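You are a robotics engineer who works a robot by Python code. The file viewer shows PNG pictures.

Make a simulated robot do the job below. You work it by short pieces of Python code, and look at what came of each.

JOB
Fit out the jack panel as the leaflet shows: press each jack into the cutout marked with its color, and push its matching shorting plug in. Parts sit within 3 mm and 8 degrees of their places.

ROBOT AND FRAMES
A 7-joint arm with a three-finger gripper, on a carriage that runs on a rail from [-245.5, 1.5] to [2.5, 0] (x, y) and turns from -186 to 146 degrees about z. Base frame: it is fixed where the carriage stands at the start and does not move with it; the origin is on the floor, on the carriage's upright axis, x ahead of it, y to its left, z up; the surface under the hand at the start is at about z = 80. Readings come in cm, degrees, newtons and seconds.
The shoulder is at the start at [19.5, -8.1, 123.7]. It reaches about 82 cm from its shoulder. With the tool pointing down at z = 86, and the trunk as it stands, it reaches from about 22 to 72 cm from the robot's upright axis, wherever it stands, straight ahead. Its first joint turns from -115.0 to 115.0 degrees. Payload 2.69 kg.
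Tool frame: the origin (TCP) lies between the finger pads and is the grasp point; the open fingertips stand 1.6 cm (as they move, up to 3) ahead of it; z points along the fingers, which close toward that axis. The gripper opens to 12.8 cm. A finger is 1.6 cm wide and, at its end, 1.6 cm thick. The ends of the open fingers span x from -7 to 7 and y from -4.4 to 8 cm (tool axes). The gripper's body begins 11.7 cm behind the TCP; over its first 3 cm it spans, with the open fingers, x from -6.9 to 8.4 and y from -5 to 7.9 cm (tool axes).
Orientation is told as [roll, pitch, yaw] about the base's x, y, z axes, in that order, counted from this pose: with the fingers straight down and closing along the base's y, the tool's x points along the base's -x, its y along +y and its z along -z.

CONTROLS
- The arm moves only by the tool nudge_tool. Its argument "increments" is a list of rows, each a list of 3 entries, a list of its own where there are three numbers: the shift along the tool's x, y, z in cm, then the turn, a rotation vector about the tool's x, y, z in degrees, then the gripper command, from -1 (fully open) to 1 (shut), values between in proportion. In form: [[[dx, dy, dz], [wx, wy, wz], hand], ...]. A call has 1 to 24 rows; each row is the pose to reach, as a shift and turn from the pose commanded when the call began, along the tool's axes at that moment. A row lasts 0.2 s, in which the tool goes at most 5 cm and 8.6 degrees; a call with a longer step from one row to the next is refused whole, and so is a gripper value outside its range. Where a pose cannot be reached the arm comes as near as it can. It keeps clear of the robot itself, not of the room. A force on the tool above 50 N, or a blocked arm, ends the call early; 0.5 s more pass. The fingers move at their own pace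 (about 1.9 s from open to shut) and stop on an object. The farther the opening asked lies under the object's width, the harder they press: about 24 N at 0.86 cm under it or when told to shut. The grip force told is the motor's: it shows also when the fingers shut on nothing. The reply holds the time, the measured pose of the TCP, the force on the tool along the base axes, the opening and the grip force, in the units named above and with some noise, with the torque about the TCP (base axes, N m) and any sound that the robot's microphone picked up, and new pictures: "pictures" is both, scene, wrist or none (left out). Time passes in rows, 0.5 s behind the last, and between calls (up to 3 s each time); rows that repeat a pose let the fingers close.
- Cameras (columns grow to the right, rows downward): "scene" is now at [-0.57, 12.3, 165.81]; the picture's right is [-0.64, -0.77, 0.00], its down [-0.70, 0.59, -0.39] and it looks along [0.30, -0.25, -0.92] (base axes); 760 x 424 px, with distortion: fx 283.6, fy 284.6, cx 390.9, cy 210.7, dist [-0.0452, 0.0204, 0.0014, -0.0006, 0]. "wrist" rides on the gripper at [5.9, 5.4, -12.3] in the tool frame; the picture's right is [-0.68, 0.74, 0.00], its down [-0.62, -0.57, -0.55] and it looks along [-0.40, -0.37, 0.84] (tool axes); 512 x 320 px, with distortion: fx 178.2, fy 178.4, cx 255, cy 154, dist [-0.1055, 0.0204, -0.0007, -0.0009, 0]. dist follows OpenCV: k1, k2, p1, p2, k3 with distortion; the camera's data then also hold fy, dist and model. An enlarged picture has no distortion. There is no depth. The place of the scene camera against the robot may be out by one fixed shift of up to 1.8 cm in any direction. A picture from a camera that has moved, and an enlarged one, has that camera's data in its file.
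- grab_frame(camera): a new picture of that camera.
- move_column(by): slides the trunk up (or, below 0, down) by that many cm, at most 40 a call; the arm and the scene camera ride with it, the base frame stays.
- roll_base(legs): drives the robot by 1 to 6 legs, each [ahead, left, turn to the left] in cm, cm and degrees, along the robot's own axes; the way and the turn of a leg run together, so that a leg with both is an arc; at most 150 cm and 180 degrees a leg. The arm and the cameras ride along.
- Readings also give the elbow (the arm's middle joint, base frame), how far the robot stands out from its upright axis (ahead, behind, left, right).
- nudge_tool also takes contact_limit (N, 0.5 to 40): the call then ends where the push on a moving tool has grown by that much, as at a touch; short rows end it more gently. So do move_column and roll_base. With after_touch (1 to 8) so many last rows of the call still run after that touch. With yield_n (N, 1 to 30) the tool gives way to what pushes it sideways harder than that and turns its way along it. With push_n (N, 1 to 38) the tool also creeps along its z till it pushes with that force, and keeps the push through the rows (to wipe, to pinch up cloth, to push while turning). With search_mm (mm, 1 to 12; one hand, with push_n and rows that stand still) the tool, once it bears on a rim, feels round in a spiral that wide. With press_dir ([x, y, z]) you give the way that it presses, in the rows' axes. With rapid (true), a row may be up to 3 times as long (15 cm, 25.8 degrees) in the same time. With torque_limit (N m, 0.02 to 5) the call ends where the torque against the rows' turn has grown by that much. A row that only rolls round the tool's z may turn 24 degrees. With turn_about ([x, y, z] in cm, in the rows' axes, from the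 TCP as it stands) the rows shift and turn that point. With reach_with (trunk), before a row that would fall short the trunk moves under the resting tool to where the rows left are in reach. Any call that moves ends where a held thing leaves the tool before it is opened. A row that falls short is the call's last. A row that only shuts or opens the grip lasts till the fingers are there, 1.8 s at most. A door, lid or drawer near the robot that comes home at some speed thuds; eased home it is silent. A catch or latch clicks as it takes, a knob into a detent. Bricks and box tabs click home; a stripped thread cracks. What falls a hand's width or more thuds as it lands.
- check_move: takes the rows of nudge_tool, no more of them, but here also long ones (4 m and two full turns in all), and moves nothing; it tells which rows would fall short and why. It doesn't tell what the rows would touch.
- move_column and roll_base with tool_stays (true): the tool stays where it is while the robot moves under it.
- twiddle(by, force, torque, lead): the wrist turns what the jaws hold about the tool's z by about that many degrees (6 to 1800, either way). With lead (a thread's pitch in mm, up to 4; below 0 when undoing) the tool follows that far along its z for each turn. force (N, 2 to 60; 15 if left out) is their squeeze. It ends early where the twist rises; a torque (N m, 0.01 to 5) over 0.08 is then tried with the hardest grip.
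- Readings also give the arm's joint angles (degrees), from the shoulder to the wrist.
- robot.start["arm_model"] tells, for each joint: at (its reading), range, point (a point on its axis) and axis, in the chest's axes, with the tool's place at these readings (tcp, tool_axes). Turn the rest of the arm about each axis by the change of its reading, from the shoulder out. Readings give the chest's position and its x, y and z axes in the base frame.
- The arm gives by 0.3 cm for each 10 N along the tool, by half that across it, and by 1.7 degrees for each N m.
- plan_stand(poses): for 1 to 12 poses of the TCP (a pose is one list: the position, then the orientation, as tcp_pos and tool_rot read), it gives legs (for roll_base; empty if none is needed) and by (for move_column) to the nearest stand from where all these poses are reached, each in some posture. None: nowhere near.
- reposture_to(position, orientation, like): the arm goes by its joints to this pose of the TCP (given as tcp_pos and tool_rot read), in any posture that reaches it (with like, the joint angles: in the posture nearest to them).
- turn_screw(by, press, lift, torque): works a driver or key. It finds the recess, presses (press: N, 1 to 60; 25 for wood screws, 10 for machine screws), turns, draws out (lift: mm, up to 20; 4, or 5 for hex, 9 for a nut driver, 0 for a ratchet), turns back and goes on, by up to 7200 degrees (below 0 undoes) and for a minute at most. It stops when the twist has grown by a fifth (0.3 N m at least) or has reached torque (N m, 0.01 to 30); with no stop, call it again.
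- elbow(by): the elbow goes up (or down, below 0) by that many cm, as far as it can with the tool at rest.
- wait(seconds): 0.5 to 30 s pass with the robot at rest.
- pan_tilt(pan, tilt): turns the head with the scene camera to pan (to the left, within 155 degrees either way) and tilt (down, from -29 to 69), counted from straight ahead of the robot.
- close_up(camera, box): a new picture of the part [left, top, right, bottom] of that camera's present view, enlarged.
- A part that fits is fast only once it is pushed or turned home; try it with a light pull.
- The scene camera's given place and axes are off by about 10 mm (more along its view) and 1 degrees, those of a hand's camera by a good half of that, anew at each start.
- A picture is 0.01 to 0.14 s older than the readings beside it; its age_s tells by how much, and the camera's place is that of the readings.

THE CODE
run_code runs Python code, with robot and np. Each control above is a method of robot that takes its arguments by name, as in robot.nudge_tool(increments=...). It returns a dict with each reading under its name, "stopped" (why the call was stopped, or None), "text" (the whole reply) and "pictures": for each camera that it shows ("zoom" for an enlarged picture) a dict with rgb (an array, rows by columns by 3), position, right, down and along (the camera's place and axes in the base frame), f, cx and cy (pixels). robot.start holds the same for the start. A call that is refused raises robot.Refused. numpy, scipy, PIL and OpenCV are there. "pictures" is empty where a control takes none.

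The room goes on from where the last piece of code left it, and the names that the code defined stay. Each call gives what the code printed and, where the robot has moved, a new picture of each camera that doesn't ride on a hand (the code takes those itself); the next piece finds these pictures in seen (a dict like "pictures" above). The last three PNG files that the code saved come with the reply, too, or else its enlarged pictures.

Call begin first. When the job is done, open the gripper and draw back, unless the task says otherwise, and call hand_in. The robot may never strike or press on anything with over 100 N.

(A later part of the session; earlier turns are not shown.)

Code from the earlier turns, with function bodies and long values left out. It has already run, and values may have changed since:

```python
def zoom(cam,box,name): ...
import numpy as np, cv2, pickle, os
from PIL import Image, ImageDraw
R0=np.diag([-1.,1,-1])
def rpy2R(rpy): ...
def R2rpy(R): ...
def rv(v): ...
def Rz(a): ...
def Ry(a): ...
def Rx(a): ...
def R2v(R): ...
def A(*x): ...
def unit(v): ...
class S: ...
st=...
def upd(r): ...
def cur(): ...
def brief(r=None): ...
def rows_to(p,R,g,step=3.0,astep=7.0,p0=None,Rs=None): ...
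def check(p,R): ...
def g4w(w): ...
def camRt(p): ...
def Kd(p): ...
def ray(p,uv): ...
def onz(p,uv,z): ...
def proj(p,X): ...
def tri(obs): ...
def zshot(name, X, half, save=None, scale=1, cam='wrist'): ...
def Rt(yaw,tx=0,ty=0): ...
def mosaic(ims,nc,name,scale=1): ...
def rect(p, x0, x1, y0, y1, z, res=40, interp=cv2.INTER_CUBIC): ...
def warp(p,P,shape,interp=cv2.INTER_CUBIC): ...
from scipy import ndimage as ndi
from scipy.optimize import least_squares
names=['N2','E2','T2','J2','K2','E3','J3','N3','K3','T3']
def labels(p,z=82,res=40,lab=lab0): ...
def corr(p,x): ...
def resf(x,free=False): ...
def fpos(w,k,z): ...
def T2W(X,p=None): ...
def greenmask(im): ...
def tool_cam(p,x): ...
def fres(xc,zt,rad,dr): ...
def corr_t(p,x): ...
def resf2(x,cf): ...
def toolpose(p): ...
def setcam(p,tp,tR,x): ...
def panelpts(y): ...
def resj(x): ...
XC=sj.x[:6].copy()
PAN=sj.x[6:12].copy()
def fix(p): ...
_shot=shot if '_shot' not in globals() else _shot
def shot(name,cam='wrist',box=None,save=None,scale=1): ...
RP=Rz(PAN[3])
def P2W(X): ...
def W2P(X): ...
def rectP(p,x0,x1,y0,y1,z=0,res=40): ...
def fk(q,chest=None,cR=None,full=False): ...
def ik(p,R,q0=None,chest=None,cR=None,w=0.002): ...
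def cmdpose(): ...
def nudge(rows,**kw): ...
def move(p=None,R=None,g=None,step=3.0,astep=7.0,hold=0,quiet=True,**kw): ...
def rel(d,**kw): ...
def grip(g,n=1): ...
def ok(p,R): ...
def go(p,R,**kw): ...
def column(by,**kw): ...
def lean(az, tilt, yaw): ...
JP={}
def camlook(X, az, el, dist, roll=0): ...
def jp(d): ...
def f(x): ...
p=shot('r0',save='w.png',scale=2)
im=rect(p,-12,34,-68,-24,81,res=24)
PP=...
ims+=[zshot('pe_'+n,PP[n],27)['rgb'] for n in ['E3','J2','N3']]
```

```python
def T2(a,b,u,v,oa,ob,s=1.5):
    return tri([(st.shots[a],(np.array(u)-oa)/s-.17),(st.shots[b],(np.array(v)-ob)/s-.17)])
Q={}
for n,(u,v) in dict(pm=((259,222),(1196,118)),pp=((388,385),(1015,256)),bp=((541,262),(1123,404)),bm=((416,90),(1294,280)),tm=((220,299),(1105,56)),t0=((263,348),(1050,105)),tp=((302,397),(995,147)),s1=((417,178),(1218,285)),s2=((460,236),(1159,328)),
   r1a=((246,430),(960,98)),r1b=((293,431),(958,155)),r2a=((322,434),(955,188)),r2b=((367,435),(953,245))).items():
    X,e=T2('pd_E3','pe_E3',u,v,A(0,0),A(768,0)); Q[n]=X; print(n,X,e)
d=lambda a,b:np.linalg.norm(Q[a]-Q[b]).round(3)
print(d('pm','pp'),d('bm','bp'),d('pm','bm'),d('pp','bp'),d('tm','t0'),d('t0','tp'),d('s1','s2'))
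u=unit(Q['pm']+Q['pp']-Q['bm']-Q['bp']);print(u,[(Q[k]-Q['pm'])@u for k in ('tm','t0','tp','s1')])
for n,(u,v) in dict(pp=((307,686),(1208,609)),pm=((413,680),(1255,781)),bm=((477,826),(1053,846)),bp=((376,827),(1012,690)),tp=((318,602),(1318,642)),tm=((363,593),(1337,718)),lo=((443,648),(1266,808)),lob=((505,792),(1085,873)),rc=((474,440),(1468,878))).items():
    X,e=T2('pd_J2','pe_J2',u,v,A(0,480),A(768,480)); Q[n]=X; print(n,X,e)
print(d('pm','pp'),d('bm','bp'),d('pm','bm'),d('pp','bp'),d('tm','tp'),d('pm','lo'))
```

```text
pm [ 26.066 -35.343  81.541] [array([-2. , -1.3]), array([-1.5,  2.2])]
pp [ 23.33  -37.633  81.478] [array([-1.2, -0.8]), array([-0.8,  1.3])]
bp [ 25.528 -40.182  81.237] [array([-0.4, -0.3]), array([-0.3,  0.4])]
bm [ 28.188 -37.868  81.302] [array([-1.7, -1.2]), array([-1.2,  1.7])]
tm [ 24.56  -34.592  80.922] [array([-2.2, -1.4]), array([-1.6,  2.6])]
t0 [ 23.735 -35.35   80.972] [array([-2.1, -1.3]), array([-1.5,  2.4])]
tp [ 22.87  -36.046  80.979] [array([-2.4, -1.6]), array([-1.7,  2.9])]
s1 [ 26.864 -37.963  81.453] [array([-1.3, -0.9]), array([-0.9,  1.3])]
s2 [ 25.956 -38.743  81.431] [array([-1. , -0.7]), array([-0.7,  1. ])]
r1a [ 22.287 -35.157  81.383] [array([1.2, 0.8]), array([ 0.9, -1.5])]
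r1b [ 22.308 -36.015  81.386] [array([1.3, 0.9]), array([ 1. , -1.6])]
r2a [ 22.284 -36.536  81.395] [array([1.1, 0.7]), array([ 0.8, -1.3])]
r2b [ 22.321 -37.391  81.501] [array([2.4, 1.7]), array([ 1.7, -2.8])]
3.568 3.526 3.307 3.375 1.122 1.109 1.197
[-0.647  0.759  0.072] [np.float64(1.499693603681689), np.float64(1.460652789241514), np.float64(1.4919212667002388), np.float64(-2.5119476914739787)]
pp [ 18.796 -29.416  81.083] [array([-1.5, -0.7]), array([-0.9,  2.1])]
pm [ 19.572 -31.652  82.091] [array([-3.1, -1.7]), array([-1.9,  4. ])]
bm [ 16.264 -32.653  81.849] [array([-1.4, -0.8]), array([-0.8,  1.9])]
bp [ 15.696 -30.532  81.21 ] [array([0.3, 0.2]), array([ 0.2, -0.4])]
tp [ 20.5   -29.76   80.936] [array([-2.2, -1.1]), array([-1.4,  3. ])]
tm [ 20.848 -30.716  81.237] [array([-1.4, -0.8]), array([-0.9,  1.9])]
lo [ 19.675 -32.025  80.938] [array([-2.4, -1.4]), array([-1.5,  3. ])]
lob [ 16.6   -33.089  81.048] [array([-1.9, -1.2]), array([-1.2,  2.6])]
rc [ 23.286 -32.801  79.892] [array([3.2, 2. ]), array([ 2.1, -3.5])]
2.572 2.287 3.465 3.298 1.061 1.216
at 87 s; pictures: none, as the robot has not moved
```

```python
lib=r'''
def prism(poly,z0,z1):
    poly=np.array(poly,float); N=[];D=[]
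    for i in range(len(poly)):
        a,b=poly[i],poly[(i+1)%len(poly)]; n=unit([b[1]-a[1],a[0]-b[0],0]); N.append(n); D.append(n[:2]@a)
    N+=[A(0,0,1),A(0,0,-1)]; D+=[z1,-z0]
    return np.array(N),np.array(D)
def pent(w,t,c): return [(w/2,-t/2),(w/2,t/2-c),(w/2-c,t/2),(-w/2,t/2),(-w/2,-t/2)]
def seg(a,b,ds=0.12,wt=1.0):
    a=np.array(a,float);b=np.array(b,float);L=np.linalg.norm(b-a);n=max(2,int(L/ds))
    s=(np.arange(n)+0.5)/n; s=s[(s*L>0.07)&((1-s)*L>0.07)]
    return np.c_[a+np.outer(s,b-a),np.tile((b-a)/L,(len(s),1)),np.full(len(s),wt)]
def circ(c,r,n=16,wt=1.0,ax=2):
    a=np.arange(n)*2*np.pi/n; e1,e2=(A(1,0,0),A(0,1,0)) if ax==2 else (A(1,0,0),A(0,0,1))
    return np.c_[np.array(c)+r*(np.outer(np.cos(a),e1)+np.outer(np.sin(a),e2)),np.outer(-np.sin(a),e1)+np.outer(np.cos(a),e2),np.full(n,wt)]
def pedges(poly,z0,z1,top=1,bot=1,vert=1):
    E=[]
    for i in range(len(poly)):
        a,b=poly[i],poly[(i+1)%len(poly)]
        if top: E.append(seg((*a,z1),(*b,z1),wt=top))
        if bot: E.append(seg((*a,z0),(*b,z0),wt=bot))
        if vert: E.append(seg((*a,z0),(*a,z1),wt=vert))
    return E
DIM=dict(T=1.67,Hh=1.5,H=2.9,c=0.52,Ts=1.27,cs=0.42,W3=3.65,W2=2.54,e=0.4,PL=3.5,pc=0.36,pin=1.5)
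def holesx(n): return [-1.11,0,1.11] if n==3 else [-0.555,0.555]
def jackm(n,stem=True):
    d=DIM; Ws=d['W%d'%n]; h=pent(Ws+d['e'],d['T'],d['c']); s=pent(Ws,d['Ts'],d['cs'])
    E=pedges(h,-d['Hh'],0)+(pedges(s,-d['H'],-d['Hh'],top=0) if stem else [])
    for i,x in enumerate(holesx(n)): E.append(circ((x,0,0),0.3 if i==0 else 0.26,wt=0.7))
    return dict(E=np.vstack(E),S=[prism(h,-d['Hh'],0),prism(s,-d['H'],-d['Hh'])],pins=[],n=n,ctr=A(0,0,-1.2),rad=2.6)
def plugm(n,pins=True):
    d=DIM; s=pent(d['W%d'%n],d['Ts'],d['pc'])
    E=pedges(s,0,d['PL']-0.1,top=0)+pedges(pent(d['W%d'%n]-0.1,d['Ts']-0.1,d['pc']-0.03),0,d['PL']-0.05,top=0.7,bot=0,vert=0)
    P=[(x,0.238 if i==0 else 0.198) for i,x in enumerate(holesx(n))] if pins else []
    return dict(E=np.vstack(E),S=[prism(s,0,d['PL']-0.06)],pins=P,n=n,ctr=A(0,0,1.2),rad=3.2)
def samples(m,cl):
    E=m['E']
    for x,r in m['pins']:
        v=cl-A(x,0,-0.7); s=unit([-v[1],v[0],0])
        for sg in (1,-1): E=np.vstack([E,seg(A(x,0,-DIM['pin']+0.1)+sg*r*s,A(x,0,0)+sg*r*s,wt=0.7)])
    P=E[:,:3]; v=cl-P; v/=np.linalg.norm(v,axis=1,keepdims=True); vis=np.ones(len(P),bool)
    for N,D in m['S']:
        a=(D-0.02)-P@N.T; b=v@N.T
        with np.errstate(divide='ignore',invalid='ignore'): t=a/b
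        t0=np.where(b<0,t,-1e9).max(1); t1=np.where(b>0,t,1e9).min(1)
        vis&=~((t1>np.maximum(t0,0)))
    return E[vis]
def fingerseg(p):
    w=p['gw']; zt=tipz(w)+0.2; S=[]
    for k in range(3):
        a=fpos(w,k,zt); b=fpos(w,k,zt-3.4); o=unit(fpos(w,k,0))
        S+=[(a,b,0.88),(b+o*0.35,b+o*0.5-A(0,0,0.5),1.2),(b+o*0.3,b+o*0.6-A(0,0,3.5),1.2),(b+o*0.6-A(0,0,3.5),o*4.5-A(0,0,10.5),1.3)]
    return [(p['tp']+p['tR']@a,p['tp']+p['tR']@b,r) for a,b,r in S]
def tipz(w):  # z of the tip sphere's centre in the tool frame
    return float(np.interp(w,[0.2,2.29,4.48,8.27,12.8],[2.0,2.15,2.21,1.92,0.8]))
def unocc(p,X):
    c=np.array(p['position']); v=X-c; L=np.linalg.norm(v,axis=1); v=v/L[:,None]; okk=np.ones(len(X),bool)
    for a,b,r in fingerseg(p):
        Q=a+np.outer(np.linspace(0,1,12),b-a)-c; t=np.minimum(v@Q.T,L[:,None])
        d=np.linalg.norm(v[:,None,:]*t[...,None]-Q[None],axis=2)
        okk&=~((d<r)&(t<L[:,None]-0.01)).any(1)&(d.min(1)>0.75)
    return okk
def prep(p):
    if 'lab' not in p:
        im=(p['rgb'].astype('f')/255)**0.6
        p['lab']=cv2.GaussianBlur(im,(0,0),0.9); p['gm']=ndi.binary_dilation(ndi.binary_opening(greenmask(p['rgb']),iterations=2),iterations=4)
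    return p['lab']
def measure(p,m,t,R,rng):
    im=prep(p); c=np.array(p['position']); E=samples(m,R.T@(c-t)); X=E[:,:3]@R.T+t
    k=unocc(p,X); E=E[k];X=X[k]
    if len(E)==0: return None
    u=proj(p,X); u2=proj(p,X+E[:,3:6]@R.T*0.02); tg=u2-u; tl=np.linalg.norm(tg,axis=1); tg/=tl[:,None]+1e-9; nr=np.c_[-tg[:,1],tg[:,0]]
    H,W=im.shape[:2]; k=(u[:,0]>3)&(u[:,0]<W-4)&(u[:,1]>3)&(u[:,1]<H-4)
    E,u,nr,tg=E[k],u[k],nr[k],tg[k]
    if len(E)==0: return None
    pxcm=p['f']/np.linalg.norm(t-c); rp=max(2.5,rng*pxcm); s=np.arange(-np.ceil(rp)-1,np.ceil(rp)+1.01,0.5)
    pr=0
    for o in (-1.5,0,1.5):
        U=u[:,None,:]+s[None,:,None]*nr[:,None,:]+o*tg[:,None,:]
        pr=pr+cv2.remap(im,U[...,0].astype('f'),U[...,1].astype('f'),cv2.INTER_LINEAR,borderMode=cv2.BORDER_REPLICATE)/3
    g=np.linalg.norm(pr[:,2:]-pr[:,:-2],axis=2); ss=s[1:-1]
    gm=cv2.remap(p['gm'].astype('u1'),U[...,0].astype('f'),U[...,1].astype('f'),cv2.INTER_NEAREST)[:,1:-1]
    loc=np.zeros_like(g,bool); loc[:,1:-1]=(g[:,1:-1]>=g[:,2:])&(g[:,1:-1]>=g[:,:-2])
    sc=np.sqrt(g)*loc*(gm==0)*np.exp(-0.5*(ss/rp*1.2)**2); i=sc.argmax(1); a=np.arange(len(i)); gi=g[a,i]
    i2=np.clip(i,1,len(ss)-2); den=g[a,i2-1]-2*g[a,i2]+g[a,i2+1]; off=np.clip(0.5*(g[a,i2-1]-g[a,i2+1])/np.where(den<-1e-9,den,-1e-9),-1,1)*0.5
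    k=(sc.max(1)>0)&(gi>0.012)
    return dict(P=E[k,:3],n=nr[k],u=(u+(ss[i]+off)[:,None]*nr)[k],w=(E[:,6]*np.sqrt(np.clip(gi/0.06,0,1)))[k],pxcm=pxcm,N=len(E))
def fit(views,m,t,R,free='xyzabc',rngs=(0.35,0.25,0.18,0.12,0.08,0.06),prior=None,frame=None,verbose=True):
    # free: x y z shift, a b c turn about the axes of frame (default world); prior=(sig_cm,sig_deg) to the first pose
    F=np.eye(3) if frame is None else frame
    idx=['xyzabc'.index(c) for c in free]; t=np.array(t,float); t0,Rp=t.copy(),R.copy(); ct=m['ctr']
    def ap(x):
        d=np.zeros(6); d[idx]=x; R2=rv(F@d[3:])@R; return t+F@d[:3]+(R-R2)@ct,R2
    for rng in rngs:
        M=[(p,measure(p,m,t,R,rng)) for p in views]; M=[(p,q) for p,q in M if q is not None and len(q['P'])>3]
        if not M: print('fit: nothing seen'); return t,R
        def f(x):
            t2,R2=ap(x); r=[((proj(p,q['P']@R2.T+t2)-q['u'])*q['n']).sum(1)*q['w']/q['pxcm']/max(0.015,rng/5) for p,q in M]
            if prior: r+=[F.T@(t2+R2@ct-t0-Rp@ct)/np.array(prior[0]),F.T@R2v(R2@Rp.T)/np.array(prior[1])]
            return np.concatenate(r)
        s=least_squares(f,np.zeros(len(idx)),loss='cauchy',x_scale=A(1,1,1,20,20,20)[idx],max_nfev=15); t,R=ap(s.x)
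    st.fitq=(int((abs(s.fun)<1.5).sum()),sum(q['N'] for p,q in M))
    if verbose: print('fit',t,'rot',R2v(R@Rz(-yawof(R))),'yaw %.1f'%yawof(R),'inl',st.fitq)
    return t,R
def yawof(R): return float(np.degrees(np.arctan2(R[1,0],R[0,0])))
def overlay(p,items,size=(384,300),half=None):
    m,t,R=items[0]; c=np.array(p['position']); ce=t+R@m['ctr']; u=proj(p,ce)[0]; h=(half or m['rad'])*p['f']/np.linalg.norm(ce-c); s=size[1]/2/h
    Mx=np.array([[s,0,size[0]/2-s*u[0]],[0,s,size[1]/2-s*u[1]]]); im=cv2.warpAffine((255*(p['rgb']/255.)**0.75).astype('u1'),Mx,size,flags=cv2.INTER_CUBIC)
    for m,t,R in items:
        E=samples(m,R.T@(c-t)); X=E[:,:3]@R.T+t; X=X[unocc(p,X)]
        if len(X):
            for q in proj(p,X)@Mx[:,:2].T+Mx[:,2]: cv2.circle(im,(int(q[0]*16),int(q[1]*16)),18,(0,255,80),-1,cv2.LINE_AA,4)
    return im
def show(views,m,t,R,name='m.png',nc=4): mosaic([overlay(p,[(m,t,R)]) for p in views],min(nc,len(views)),name)
def search(views,m,t,R,dx=(0,),dy=(0,),dz=(0,),da=(0,),frame=None):
    # coarse search: strongest edges under the model
    F=np.eye(3) if frame is None else frame; best=(-1,)
    pre=[]
    for p in views:
        im=cv2.GaussianBlur(prep(p),(0,0),1.2); gx=cv2.Sobel(im,cv2.CV_32F,1,0)/8; gy=cv2.Sobel(im,cv2.CV_32F,0,1)/8; gx[p['gm']]=0; gy[p['gm']]=0; pre.append((gx,gy))
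    D=np.array([[x,y,z] for x in dx for y in dy for z in dz],float)@F.T
    for a in da:
        R2=rv(F[:,2]*a)@R; t2=t+(R-R2)@m['ctr']; sc=np.zeros(len(D))
        for p,(gx,gy) in zip(views,pre):
            E=samples(m,R2.T@(p['position']-t2)); X=E[:,:3]@R2.T+t2; k=unocc(p,X); E,X=E[k],X[k]
            if len(X)==0: continue
            tg=proj(p,X+E[:,3:6]@R2.T*0.02)-proj(p,X); tg/=np.linalg.norm(tg,axis=1,keepdims=True)+1e-9
            U=proj(p,(X[None]+D[:,None]).reshape(-1,3)).reshape(len(D),-1,2).astype('f')
            g=cv2.remap(gx,U[...,0],U[...,1],cv2.INTER_LINEAR)*(-tg[None,:,1,None])+cv2.remap(gy,U[...,0],U[...,1],cv2.INTER_LINEAR)*tg[None,:,0,None]
            sc+=np.sqrt(np.linalg.norm(g,axis=2)).mean(1)
        i=sc.argmax()
        if sc[i]>best[0]: best=(sc[i],t2+D[i],R2)
    return best[1],best[2]
def rg(h,s): return np.arange(-h,h+1e-6,s)
'''
open('lib3.py','w').write(lib); exec(lib)
JM={2:jackm(2),3:jackm(3)}; PM={2:plugm(2),3:plugm(3)}
JK={}; ims=[]
for n,y in dict(T2=-130,K3=161,J2=-50,E3=-112,J3=33,T3=177,N3=-7,N2=35).items():
    m=JM[int(n[1])]; V=[st.shots['a_'+n]]; z=83.0 if n in('T2','K3','N3') else 83.2
    t=onz(V[0],proj(V[0],JP[n])[0],z)
    t,R=search(V,m,t,Rz(y),rg(0.8,0.08),rg(0.8,0.08),da=rg(15,3))
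    print(n,end=' '); t,R=fit(V,m,t,R,'xyc',rngs=(0.15,0.1,0.07)); JK[n]=(t,R); ims.append(overlay(V[0],[(m,t,R)]))
mosaic(ims,4,'m.png')
```

```text
T2 fit [ 82.124 -29.975  83.   ] rot [0. 0. 0.] yaw -127.5 inl (100, 191)
K3 fit [ 68.328 -29.652  83.   ] rot [0. 0. 0.] yaw 161.7 inl (194, 233)
J2 fit [ 69.187 -40.877  83.2  ] rot [ 0.  0. -0.] yaw -48.5 inl (107, 152)
E3 fit [ 79.402 -47.164  83.2  ] rot [0. 0. 0.] yaw -109.2 inl (154, 244)
J3 fit [ 88.837 -46.018  83.2  ] rot [ 0.  0. -0.] yaw 37.3 inl (181, 262)
T3 fit [ 88.199 -36.288  83.2  ] rot [ 0.  0. -0.] yaw 179.9 inl (167, 235)
N3 fit [ 75.813 -63.905  83.   ] rot [ 0.  0. -0.] yaw 0.6 inl (157, 267)
N2 fit [ 79.15 -53.69  83.2 ] rot [0. 0. 0.] yaw 37.3 inl (124, 170)
at 87 s; pictures: m.png
```

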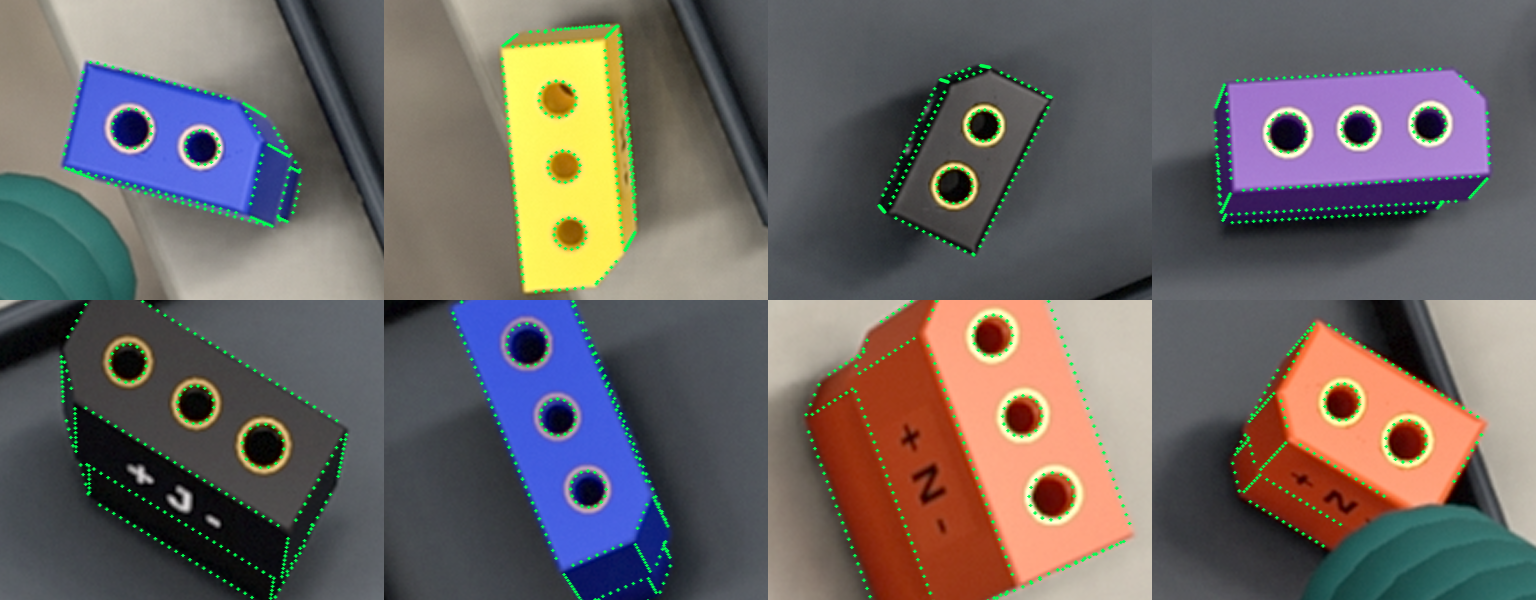

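```python
go([30,-42,98],Rt(0)); grip(g4w(2.4))
X=P2W([-3,-1.3,0]); go(X+A(0,0,5.0),Rt(0))
r=move(X+A(0,0,2.2),step=0.1,contact_limit=3); brief(r)
r=robot.wait(seconds=0.5); upd(r); brief(r)
rel([0,0,4])
X=A(38,-54,80); go([38,-50,91],Rt(0)); go(X+A(0,0,4.6),Rt(0))
r=move(X+A(0,0,2.3),step=0.1,contact_limit=3); brief(r)
r=robot.wait(seconds=0.5); upd(r); brief(r)
rel([0,0,8])
```

```text
t 97.4 p [43.34, -39.58, 86.97] rot [0.1, -0.2, 0.0] F [-0.4, -0.6, -0.9] T [0.0, -0.01, -0.02] w 2.45 gf 0.0 q [44.6, 5.7, 62.3, 100.8, -4.2, 19.6, -55.8] STOP: stopped in row 24: the force on the tool changed by as much as was asked; the commanded pose now lies on the row's line, as far along as the tool got
   >> joints allow a turn about the tool's z of: [240.0, -120.0]
   >> stopped in row 24: the force on the tool changed by as much as was asked; the commanded pose now lies on the row's line, as far along as the tool got
t 97.9 p [43.34, -39.58, 86.97] rot [0.1, -0.2, 0.0] F [-0.5, 1.1, 0.7] T [0.01, 0.01, -0.03] w 2.45 gf 0.1 q [44.6, 5.6, 62.3, 100.8, -4.1, 19.6, -55.9] STOP: None
   >> mean force: [-0.13, 0.02, 0.16]
t 105.8 p [37.97, -54.08, 82.86] rot [-0.1, 0.2, -0.1] F [0.3, -0.2, 1.0] T [-0.01, 0.03, 0.03] w 2.45 gf 0.1 q [57.4, 5.0, 80.8, 61.0, -11.9, 44.5, -73.5] STOP: stopped in row 20: the force on the tool changed by as much as was asked; the commanded pose now lies on the row's line, as far along as the tool got
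   >> joints allow a turn about the tool's z of: [260.0, -100.0]
   >> stopped in row 20: the force on the tool changed by as much as was asked; the commanded pose now lies on the row's line, as far along as the tool got
t 106.3 p [37.99, -54.08, 82.86] rot [-0.1, 0.2, -0.1] F [-0.1, 0.6, 0.6] T [0.01, 0.01, -0.01] w 2.42 gf 0.1 q [57.4, 5.0, 80.8, 60.9, -11.9, 44.5, -73.5] STOP: None
   >> mean force: [-0.01, 0.1, 0.22]
at 107 s; pictures: scene
```

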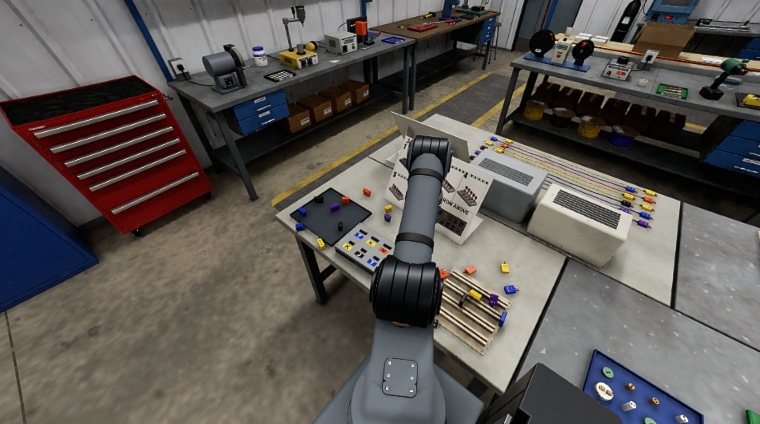

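```python
lib=r'''
ZT=79.95
st.lock=False
def nudge(rows,**kw):
    p0,Rs=cmdpose()
    r=upd(robot.nudge_tool(increments=rows,**kw))
    pm,Rm=cur(); pp=p0+Rs@np.array(rows[-1][0]); Rp=Rs@rv(rows[-1][1])
    e=np.linalg.norm(pm-pp); ea=np.linalg.norm(R2v(Rp.T@Rm))
    special=any(k in kw for k in ('push_n','yield_n','search_mm','turn_about'))
    if r['stopped'] and 'on the row' in r['stopped'] and not special and np.linalg.norm(rows[-1][1])<1 and np.linalg.norm(rows[-1][0])>0.01:
        u=unit(pp-p0); st.cmd=(p0+u*((pm-p0)@u),Rp)
    elif r['stopped'] or special or e>1.0 or ea>4: st.cmd=(pm,Rm)
    elif np.linalg.norm(r['ft_force'])>3 or st.lock: st.cmd=(pp,Rp)
    else:
        k=0.3 if np.linalg.norm(rows[-1][0])<4 and np.linalg.norm(rows[-1][1])<10 else 0.6
        if not np.any(rows[-1][0]) and not np.any(rows[-1][1]): k=0
        st.cmd=(pp+k*(pm-pp),Rp@rv(k*R2v(Rp.T@Rm)))
    st.grip=rows[-1][2]
    return r
def shot(name,cam='wrist',box=None,save=None,scale=1):
    p=fix(_shot(name,cam,box,save,scale))
    if cam=='wrist' and st.lock:
        tp,tR=cmdpose(); q=setcam(p,tp,tR,XC); q['tp'],q['tR']=tp.copy(),tR.copy(); p=q
    st.shots[name]=p
    return p
def zshot(name,X,half=27,save=None,scale=1,cam='wrist'):
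    if cam=='wrist':
        tp,tR=cur(); p=setcam(st.shots['w0'],tp,tR,XC)
    else: p=shot('_',cam=cam)
    u,v=proj(p,X)[0]; W,H=p['rgb'].shape[1],p['rgb'].shape[0]; hw=half*W/H
    l=np.clip(u-hw,0,W-2*hw); t=np.clip(v-half,0,H-2*half)
    return shot(name,cam=cam,box=[l,t,l+2*hw,t+2*half],save=save,scale=scale)
_unocc=unocc if '_unocc' not in globals() else _unocc
def unocc(p,X):
    k=_unocc(p,X) if p['cam']=='wrist' else np.ones(len(X),bool)
    for m,t,R in p.get('occ',[]):
        P=(X-t)@R; v=R.T@(np.array(p['position'])-t)-P; v/=np.linalg.norm(v,axis=1,keepdims=True)
        S=list(m['S'])+[prism([(x+r,-r),(x+r,r),(x-r,r),(x-r,-r)],-DIM['pin'],0) for x,r in m['pins']]
        for N,D in S:
            a=(D+0.1)-P@N.T; b=v@N.T
            with np.errstate(divide='ignore',invalid='ignore'): tt=a/b
            k&=~(np.where(b>0,tt,1e9).min(1)>np.maximum(np.where(b<0,tt,-1e9).max(1),0))
    return k
def cutP(n):
    i=names.index(n); return A((i%5-2)*6.0,1.0 if i<5 else -5.8,0)
def panelm(n):
    c=cutP(n); E=[]
    for k in names:
        o=cutP(k)-c
        if np.linalg.norm(o)>10: continue
        q=[(o[0]+a*1.8,o[1]+2.4+b*0.95) for a,b in ((1,-1),(1,1),(-1,1),(-1,-1))]
        E+=pedges(q,0,0,bot=0,vert=0)
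    return dict(E=np.vstack(E),S=[],pins=[],ctr=A(0,0,0),rad=5)
def mean_force(s=0.6):
    r=upd(robot.wait(seconds=s)); return np.array(r.get('mean force',r['ft_force']))
def yawR(y): return Rz(y)@R0
def spin(y,p=None):
    # turn about the vertical by y degrees, in pieces
    n=int(np.ceil(abs(y)/80)) or 1; p0,Rs=cmdpose(); p=p0 if p is None else np.array(p,float)
    for i in range(n): go(p0+(p-p0)*(i+1)/n,Rz(y*(i+1)/n)@Rs,astep=8)
'''
open('lib4.py','w').write(lib); exec(lib)
go([45,-38,100],Rt(0)); grip(g4w(5.5))
column(-11); brief()
t,R=JK['K3']; t=A(t[0],t[1],ZT+2.9)
spin(yawof(R)-360,p=[58,-30,92]); brief()
def grasp3(t,R,n,depth=1.6,T=None,W=None):
    # three-finger grip from above: finger A on the chamfer side. returns tool pose and the opening at touch
    T=T or DIM['T']; W=W or DIM['W%d'%n]+DIM['e']
    r=(T+1.6)/1.5
    if 0.866*r>W/2:
        from scipy.optimize import brentq
        r=brentq(lambda r:np.hypot(max(0,0.866*r-W/2),1.5*r-0.8-T)-0.8,(T+0.81)/1.5,r+0.01)
    w=2*(r-0.8); y=r-0.8-T/2
    return t+R@A(0,-y,tipz(w)+0.8-depth),R@R0,w
gp,gR,w=grasp3(t,R,3); print(gp,w,check(gp,gR))
go(gp+A(0,0,4),gR); st.lock=True
p=zshot('h',t-A(0,0,1),27)
t1,R1=fit([p],JM[3],t,R,'xyc'); t2,R2=fit([p],JM[3],t1,R1,'xyzc')
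show([p],JM[3],t1,R1); Image.fromarray(p['rgb']).save('z1.png')
```

```text
t 111.9 p [44.81, -37.81, 89.2] rot [0.1, -0.3, -0.1] F [-0.7, -0.5, 0.3] T [-0.02, 0.0, -0.01] w 5.51 gf 0.1 q [42.2, 5.5, 40.3, 106.5, -9.5, 38.5, -57.7] STOP: None
t 118.7 p [58.08, -29.76, 91.98] rot [0.0, -0.3, 161.7] F [-0.1, -0.4, -0.3] T [0.01, -0.03, 0.02] w 5.51 gf 0.0 q [6.8, 32.3, 48.3, 79.5, -16.8, 61.4, 142.7] STOP: None
   >> joints allow a turn about the tool's z of: [30.0, -330.0]
[ 68.499 -29.135  84.213] 2.7600000000000002 every row is in reach
fit [ 68.326 -29.56   82.85 ] rot [ 0.  0. -0.] yaw 161.6 inl (195, 241)
fit [ 68.352 -29.617  83.024] rot [ 0.  0. -0.] yaw 161.6 inl (193, 241)
at 120 s; pictures: scene, m.png, z1.png
```

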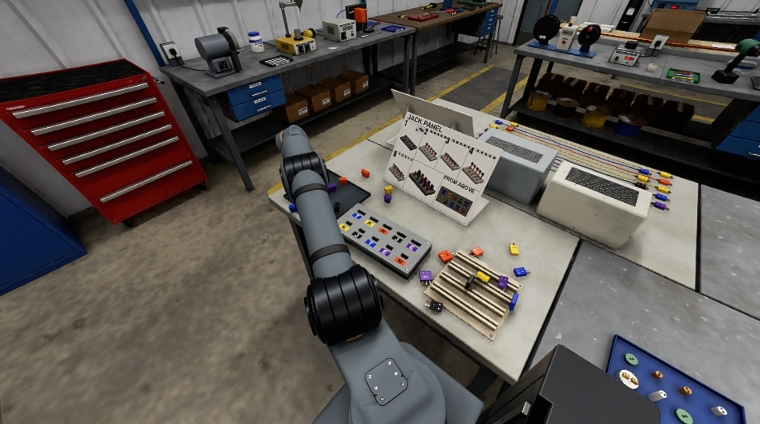

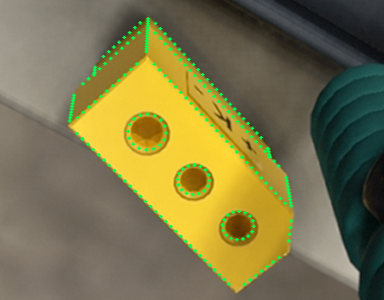

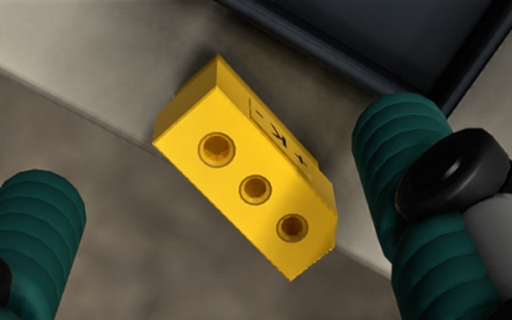

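```python
t,R=t2,R2
gp,gR,w=grasp3(t,R,3)
move(gp+A(0,0,1.8),gR,step=1); pa=zshot('h2',t-A(0,0,1),27)
t,R=fit([p,pa],JM[3],t,R,'xyzc')
gp,gR,w=grasp3(t,R,3)
r=move(gp,gR,step=0.4,contact_limit=3); brief()
pb=zshot('h3',t-A(0,0,1),27)
t3,R3=fit([pb],JM[3],t,R,'xyc');t4,R4=fit([p,pa,pb],JM[3],t,R,'xyzc')
show([pa,pb],JM[3],t,R)
```

```text
fit [ 68.418 -29.722  83.422] rot [0. 0. 0.] yaw 161.0 inl (287, 482)
t 122.5 p [68.73, -29.13, 84.72] rot [0.3, 0.4, 161.1] F [1.3, -0.8, -0.9] T [-0.02, -0.01, 0.02] w 5.51 gf 0.0 q [16.7, 11.7, 75.8, 37.5, -22.4, 78.5, 148.5] STOP: None
   >> joints allow a turn about the tool's z of: [30.0, -320.0]
fit [ 68.329 -29.674  83.422] rot [ 0.  0. -0.] yaw 161.4 inl (127, 244)
fit [ 68.369 -29.669  83.291] rot [ 0.  0. -0.] yaw 161.3 inl (411, 729)
at 122 s; pictures: scene, m.png
```

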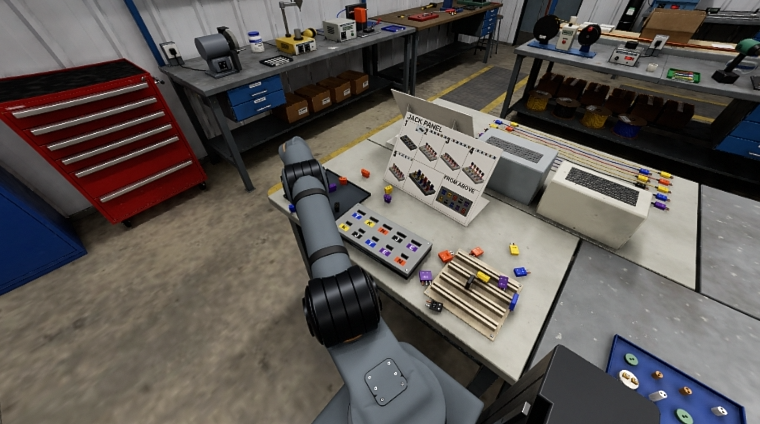

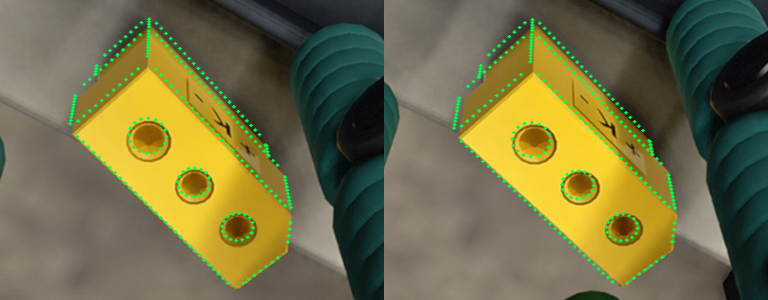

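```python
def refit(p,m,t,R,z,free='xyc',**kw):
    t=onz(p,proj(p,t)[0],z); return fit([p],m,t,R,free,rngs=(0.25,0.15,0.1,0.07,0.05),**kw)
t,R=refit(pb,JM[3],t3,R3,82.95); fit([pb],JM[3],t,R,'xyzc')
gp,gR,w=grasp3(t,R,3); print(gp-cmdpose()[0])
move(gp,gR,step=0.3,contact_limit=3)
pb=zshot('h3',t-A(0,0,1),27); t,R=refit(pb,JM[3],t,R,82.95); gp,gR,w=grasp3(t,R,3); print(gp-cmdpose()[0])
move(gp,gR,step=0.3)
def close_to(ws):
    for x in ws: r=grip(g4w(x))
    return r
r=close_to([w+1.0,w+0.3]); brief(); pc=zshot('h4',t-A(0,0,1),27)
r=grip(g4w(w-0.9),2); brief(); pd=zshot('h5',t-A(0,0,1),27)
rel([0,0,3],step=0.5); brief(); pe=zshot('h6',t-A(0,0,1)+A(0,0,3),27)
t5,R5=fit([pe],JM[3],t+A(0,0,3),R,'xyzabc',prior=(0.1,2))
mosaic([overlay(pb,[(JM[3],t,R)]),overlay(pc,[(JM[3],t,R)]),overlay(pd,[(JM[3],t,R)]),overlay(pe,[(JM[3],t5,R5)])],4,'m.png')
Image.fromarray(pe['rgb']).save('z1.png')
```

```text
fit [ 68.229 -29.488  82.95 ] rot [ 0.  0. -0.] yaw 161.7 inl (187, 244)
fit [ 68.249 -29.526  83.035] rot [ 0.  0. -0.] yaw 161.7 inl (173, 244)
[-0.196  0.236 -0.472]
fit [ 68.219 -29.462  82.95 ] rot [ 0.  0. -0.] yaw 161.6 inl (174, 244)
[-0.009  0.026  0.   ]
t 124.9 p [68.34, -29.09, 84.2] rot [0.2, 0.5, 161.8] F [0.1, -1.4, 2.2] T [-0.07, 0.04, -0.04] w 3.15 gf 0.9 q [15.2, 13.6, 74.7, 40.7, -21.4, 75.5, 148.4] STOP: None
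   >> mean force: [-0.88, -1.82, 2.35]
   >> joints allow a turn about the tool's z of: [30.0, -320.0]
t 125.9 p [68.47, -28.96, 84.34] rot [0.1, 0.2, 161.8] F [-0.4, -0.7, 1.8] T [-0.06, 0.02, -0.02] w 2.71 gf 19.1 q [16.2, 12.3, 75.6, 38.7, -22.0, 77.4, 148.0] STOP: None
   >> mean force: [-0.8, -0.91, 2.11]
   >> joints allow a turn about the tool's z of: [30.0, -320.0]
t 127.6 p [68.44, -28.87, 87.14] rot [0.1, 0.2, 161.8] F [-0.7, 0.5, 0.0] T [0.0, 0.01, 0.01] w 2.71 gf 18.8 q [16.1, 12.4, 71.8, 40.1, -23.0, 80.4, 146.8] STOP: None
   >> joints allow a turn about the tool's z of: [30.0, -320.0]
fit [ 68.261 -29.411  85.891] rot [ 0.985  0.147 -0.003] yaw 161.6 inl (120, 155)
at 128 s; pictures: scene, m.png, z1.png
```

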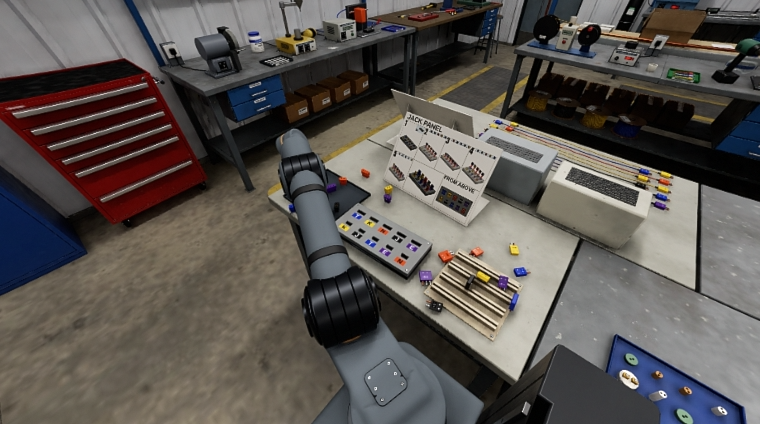

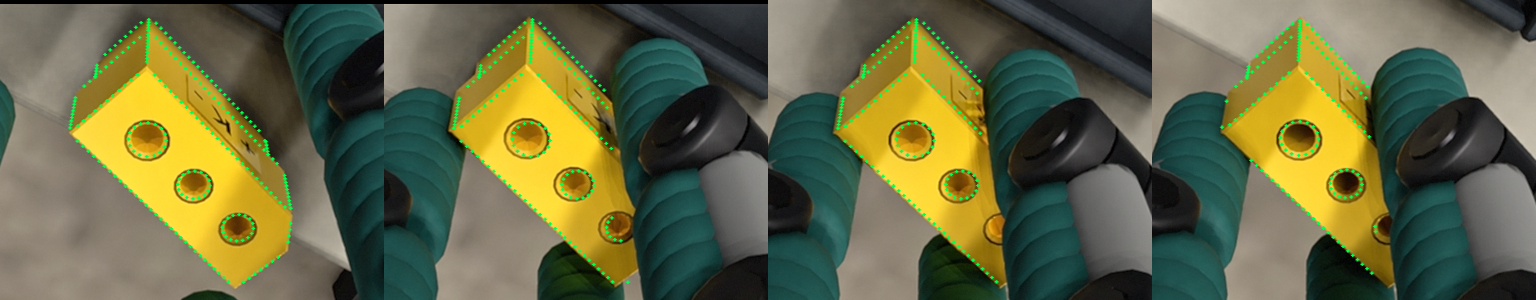

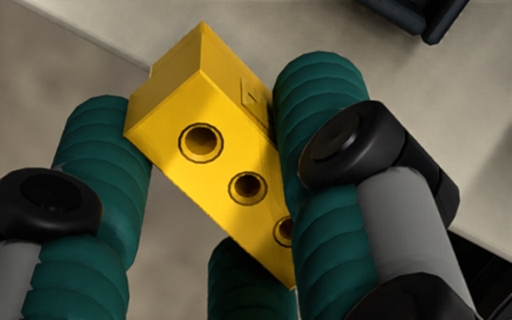

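```python
tp,tR=cmdpose(); st.hold=(tR.T@(t5-tp),tR.T@R5); print(st.hold[0],R2v(st.hold[1]@R0.T))
def held():
    tp,tR=cmdpose(); return tp+tR@st.hold[0],tR@st.hold[1]
def sethold(t,R):
    tp,tR=cmdpose(); st.hold=(tR.T@(t-tp),tR.T@R)
def toolfor(t,R):
    tR=R@st.hold[1].T; return t-tR@st.hold[0],tR
st.lock=False
rel([0,0,5]); 
tgt=P2W(cutP('K3'))
spin(PAN[3]-yawof(R5)+360,p=[tgt[0],tgt[1]+2,93])
go(*toolfor(tgt+A(0,0,2.95+1.0),RP)); move(hold=1); st.lock=True
def look_panel(n,m,name='m.png',free='xyzabc',prior=(0.03,0.7),dz=0):
    t,R=held(); c=P2W(cutP(n))
    p=zshot('j',t+R@m['ctr'],27); 
    t,R=fit([p],m,t,R,free,rngs=(0.15,0.1,0.07,0.05),prior=prior); sethold(t,R)
    q=zshot('jp',c+A(0,1,0),62); q['occ']=[(m,t,R)]
    pm=panelm(n); pt,pR=fit([q],pm,c,RP,'xyzabc',rngs=(0.3,0.2,0.12,0.08,0.06),prior=(0.1,0.3))
    mosaic([overlay(p,[(m,t,R)],size=(512,320)),overlay(q,[(pm,pt,pR)],size=(512,320),half=6)],2,name)
    print('part in panel frame',pR.T@(t-pt),R2v(pR.T@R),' panel shift',pt-c)
    return pt,pR
pt,pR=look_panel('K3',JM[3]); brief()
```

```text
[0.024 0.483 1.422] [ 0.888 -0.451  0.018]
fit [ 52.6   -43.649  87.823] rot [ 1.393  1.824 -0.023] yaw 2.2 inl (124, 148)
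fit [ 52.649 -43.65   84.062] rot [-0.297 -0.445 -0.001] yaw 2.4 inl (256, 315)
part in panel frame [-0.021 -0.018  3.762] [ 1.78   2.199 -0.157]  panel shift [ 0.129 -0.05  -0.01 ]
t 136.6 p [52.51, -44.0, 89.43] rot [0.6, 0.7, 2.6] F [0.7, 0.8, -0.9] T [-0.01, -0.04, -0.04] w 2.71 gf 18.4 q [50.8, -8.0, 57.2, 66.7, -18.3, 67.1, -63.8] STOP: None
   >> mean force: [0.12, 0.1, 0.1]
   >> joints allow a turn about the tool's z of: [250.0, -110.0]
at 137 s; pictures: scene, m.png
```

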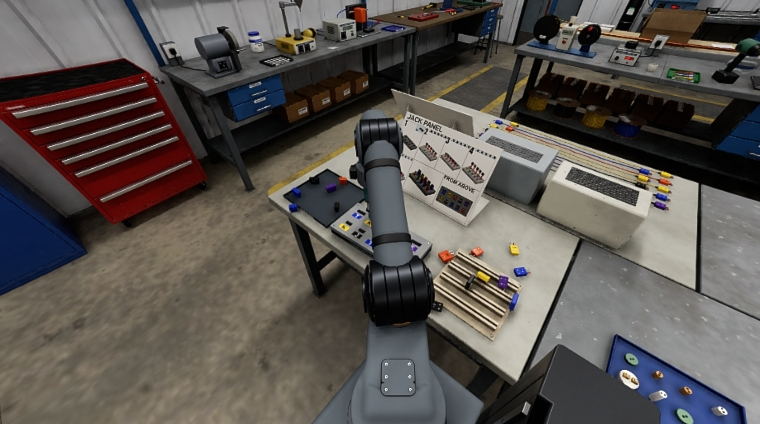

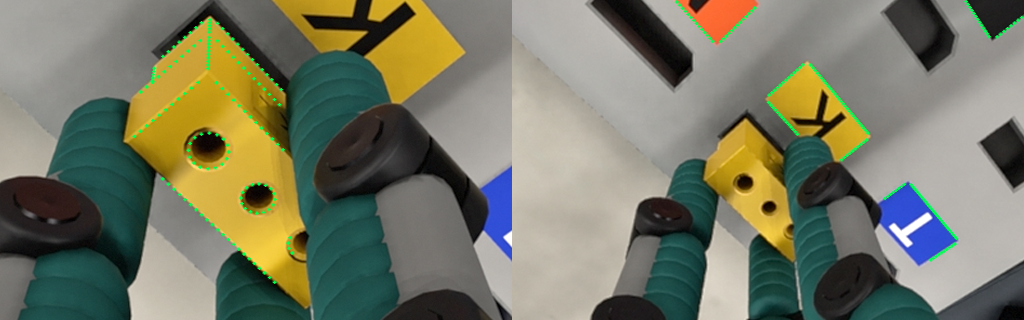

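```python
DIM.update(T=1.68,H=2.92)
def jackm(n,stem=True):
    d=DIM; Ws=d['W%d'%n]; h=pent(Ws+d['e'],d['T'],d['c']); s=pent(Ws-0.03,d['Ts'],d['cs'])
    E=pedges(h,-d['Hh'],0,bot=0.6)+(pedges(s,-d['H'],-d['Hh'],top=0,bot=0.6,vert=0.6) if stem else [])
    for i,x in enumerate(holesx(n)): E+=[circ((x,0,0),0.273 if i==0 else 0.234,n=12,wt=0.6),circ((x,0,0),0.383 if i==0 else 0.344,n=12,wt=0.6)]
    return dict(E=np.vstack(E),S=[prism(h,-d['Hh'],0)]+([prism(s,-d['H'],-d['Hh'])] if stem else []),pins=[],n=n,ctr=A(0,0,-0.8),rad=2.8)
JM={2:jackm(2),3:jackm(3)}; JH={2:jackm(2,False),3:jackm(3,False)}
st.hold=(A(0.024,0.5,1.40),R0.copy())
pt,pR=look_panel('K3',JM[3],prior=(0.05,0.15)); print(st.hold[0],R2v(st.hold[1]@R0.T))
move(*toolfor(pt+pR@A(0,0,2.92+0.3),pR),step=0.5,hold=1)
pt,pR=look_panel('K3',JM[3],prior=(0.05,0.15)); print(st.hold[0],R2v(st.hold[1]@R0.T))
move(*toolfor(pt+pR@A(0,0,2.92+0.3),pR),step=0.5,hold=1)
r=move(*toolfor(pt+pR@A(0,0,1.75),pR),step=0.1,contact_limit=5); brief()
print(pR.T@(held()[0]-pt))
p=zshot('j',held()[0]-A(0,0,1),27,save='z1.png')
```

```text
fit [ 52.637 -43.695  87.68 ] rot [ 1.435  2.147 -0.028] yaw 2.1 inl (138, 167)
fit [ 52.641 -43.645  84.088] rot [-0.368 -0.304 -0.001] yaw 2.3 inl (276, 314)
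part in panel frame [ 0.012 -0.074  3.592] [ 1.896  2.379 -0.305]  panel shift [ 0.121 -0.046  0.016]
[-0.1    0.341  1.739] [-0.688  1.423  0.527]
fit [ 52.631 -43.636  87.284] rot [-0.354 -0.286 -0.001] yaw 2.3 inl (150, 168)
fit [ 52.552 -43.569  84.125] rot [-0.468 -0.014  0.   ] yaw 2.6 inl (256, 304)
part in panel frame [ 0.075 -0.096  3.158] [ 0.102 -0.277 -0.322]  panel shift [0.032 0.03  0.053]
[-0.107  0.33   1.762] [-0.703  1.44   0.54 ]
t 141.2 p [52.55, -43.99, 88.25] rot [-1.4, -1.5, 3.1] F [0.7, -0.6, 0.2] T [0.01, -0.07, 0.02] w 2.71 gf 18.9 q [51.5, -8.9, 55.4, 74.2, -14.8, 56.4, -60.9] STOP: stopped in row 14: the force on the tool changed by as much as was asked; the commanded pose now lies on the row's line, as far along as the tool got
   >> joints allow a turn about the tool's z of: [250.0, -110.0]
   >> stopped in row 14: the force on the tool changed by as much as was asked; the commanded pose now lies on the row's line, as far along as the tool got
[-0.    -0.     2.358]
at 141 s; pictures: scene, m.png, z1.png
```

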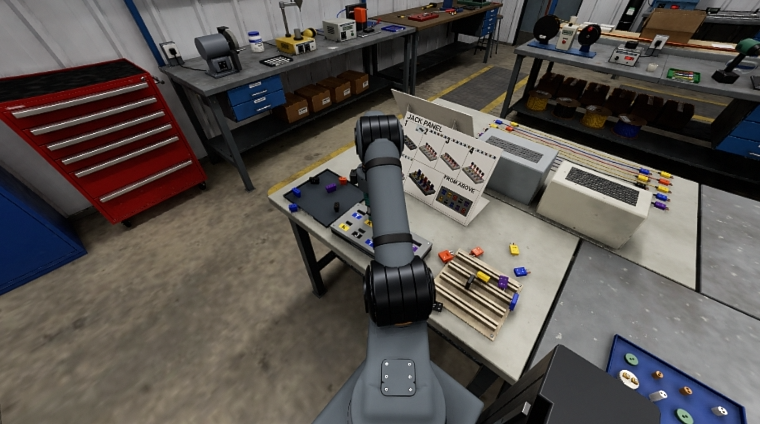

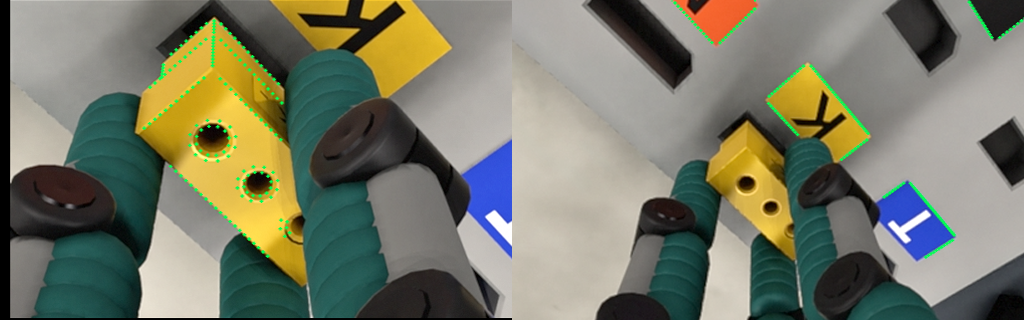

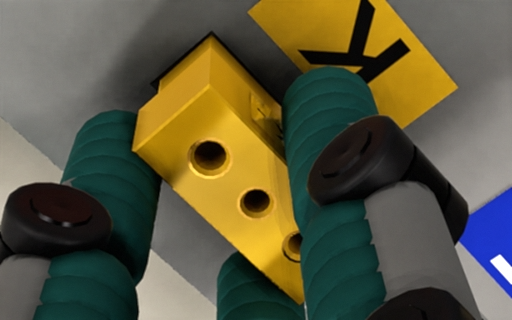

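```python
lib=r'''
def fit(views,m,t,R,free='xyzabc',rngs=(0.35,0.25,0.18,0.12,0.08,0.06),prior=None,frame=None,verbose=True):
    F=np.eye(3) if frame is None else frame
    idx=['xyzabc'.index(c) for c in free]; t=np.array(t,float); t0,Rp=t.copy(),R.copy(); ct=m['ctr']
    def ap(x):
        d=np.zeros(6); d[idx]=x; R2=rv(F@d[3:])@R; return t+F@d[:3]+(R-R2)@ct,R2
    for rng in rngs:
        M=[(p,measure(p,m,t,R,rng)) for p in views]; M=[(p,q) for p,q in M if q is not None and len(q['P'])>3]
        if not M: print('fit: nothing seen'); return t,R
        def e(x):
            t2,R2=ap(x); return np.concatenate([((proj(p,q['P']@R2.T+t2)-q['u'])*q['n']).sum(1)/q['pxcm']/max(0.018,rng/4) for p,q in M])
        wt=np.concatenate([q['w'] for p,q in M])*0.25
        def f(x):
            t2,R2=ap(x); r=e(x); r=[np.sign(r)*np.sqrt(np.log1p(r*r))*wt]
            if prior: r+=[F.T@(t2+R2@ct-t0-Rp@ct)/np.array(prior[0]),F.T@R2v(R2@Rp.T)/np.array(prior[1])]
            return np.concatenate(r)
        s=least_squares(f,np.zeros(len(idx)),x_scale=A(1,1,1,20,20,20)[idx],max_nfev=20); ee=e(s.x); t,R=ap(s.x)
    st.fitq=(int((abs(ee)<1.5).sum()),sum(q['N'] for p,q in M))
    if verbose: print('fit',t,'rot',R2v(R@Rz(-yawof(R))),'yaw %.1f'%yawof(R),'inl',st.fitq)
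    return t,R
def look_panel(n,m,name='m.png',free='xyc',prior=None,others=()):
    t,R=held(); c=P2W(cutP(n))
    p=zshot('j',t+R@m['ctr'],27); 
    t,R=fit([p],m,t,R,free,rngs=(0.15,0.1,0.07,0.05),prior=prior,frame=R); sethold(t,R)
    q=zshot('jp',c+A(0,1,0),62); q['occ']=[(m,t,R)]+list(others)
    pm=panelm(n); pt,pR=fit([q],pm,c,RP,'xyzabc',rngs=(0.3,0.2,0.12,0.08,0.06),prior=(0.1,0.3))
    mosaic([overlay(p,[(m,t,R)],size=(480,300)),overlay(q,[(pm,pt,pR)],size=(480,300),half=6)],2,name)
    print('part in panel frame',pR.T@(t-pt),R2v(pR.T@R),' panel shift',pt-c)
    return pt,pR
'''
open('lib5.py','w').write(lib); exec(lib)
rel([0,0,0.6],step=0.3)
st.hold=(A(0.024,0.5,1.37),R0.copy())
move(*toolfor(P2W(cutP('K3'))+A(0,0,2.92+0.4),RP),step=0.5,hold=1)
pt,pR=look_panel('K3',JM[3]); print(st.hold[0],R2v(st.hold[1]@R0.T))
move(*toolfor(pt+pR@A(0,0,2.92+0.3),pR),step=0.5,hold=1)
pt,pR=look_panel('K3',JM[3])
move(*toolfor(pt+pR@A(0,0,2.92+0.3),pR),step=0.5,hold=1)
r=move(*toolfor(pt+pR@A(0,0,1.75),pR),step=0.1,contact_limit=5); brief()
print(pR.T@(held()[0]-pt))
p=zshot('j',held()[0]-A(0,0,1),27,save='z1.png')
```

```text
fit [ 52.551 -43.615  87.392] rot [-0. -0. -0.] yaw 3.2 inl (109, 170)
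fit [ 52.569 -43.504  84.08 ] rot [-0.087  0.037  0.   ] yaw 2.6 inl (263, 294)
part in panel frame [-0.025 -0.115  3.312] [ 0.085 -0.042  0.551]  panel shift [0.049 0.096 0.008]
[-0.006  0.484  1.37 ] [ 0.     0.    -0.713]
fit [ 52.568 -43.492  87.3  ] rot [-0.087  0.037  0.   ] yaw 2.6 inl (104, 171)
fit [ 52.613 -43.52   84.089] rot [-0.09   0.045  0.   ] yaw 2.6 inl (274, 293)
part in panel frame [-0.047  0.026  3.211] [ 0.002 -0.008  0.004]  panel shift [0.093 0.079 0.017]
t 146.6 p [52.58, -44.12, 87.91] rot [-0.1, -0.3, 1.8] F [0.5, 0.1, -0.2] T [-0.02, 0.0, -0.02] w 2.71 gf 18.6 q [50.8, -7.9, 57.9, 69.4, -16.5, 61.5, -61.3] STOP: stopped in row 11: the force on the tool changed by as much as was asked; the commanded pose now lies on the row's line, as far along as the tool got
   >> joints allow a turn about the tool's z of: [250.0, -110.0]
   >> stopped in row 11: the force on the tool changed by as much as was asked; the commanded pose now lies on the row's line, as far along as the tool got
[ 0.   -0.    2.45]
at 147 s; pictures: scene, m.png, z1.png
```

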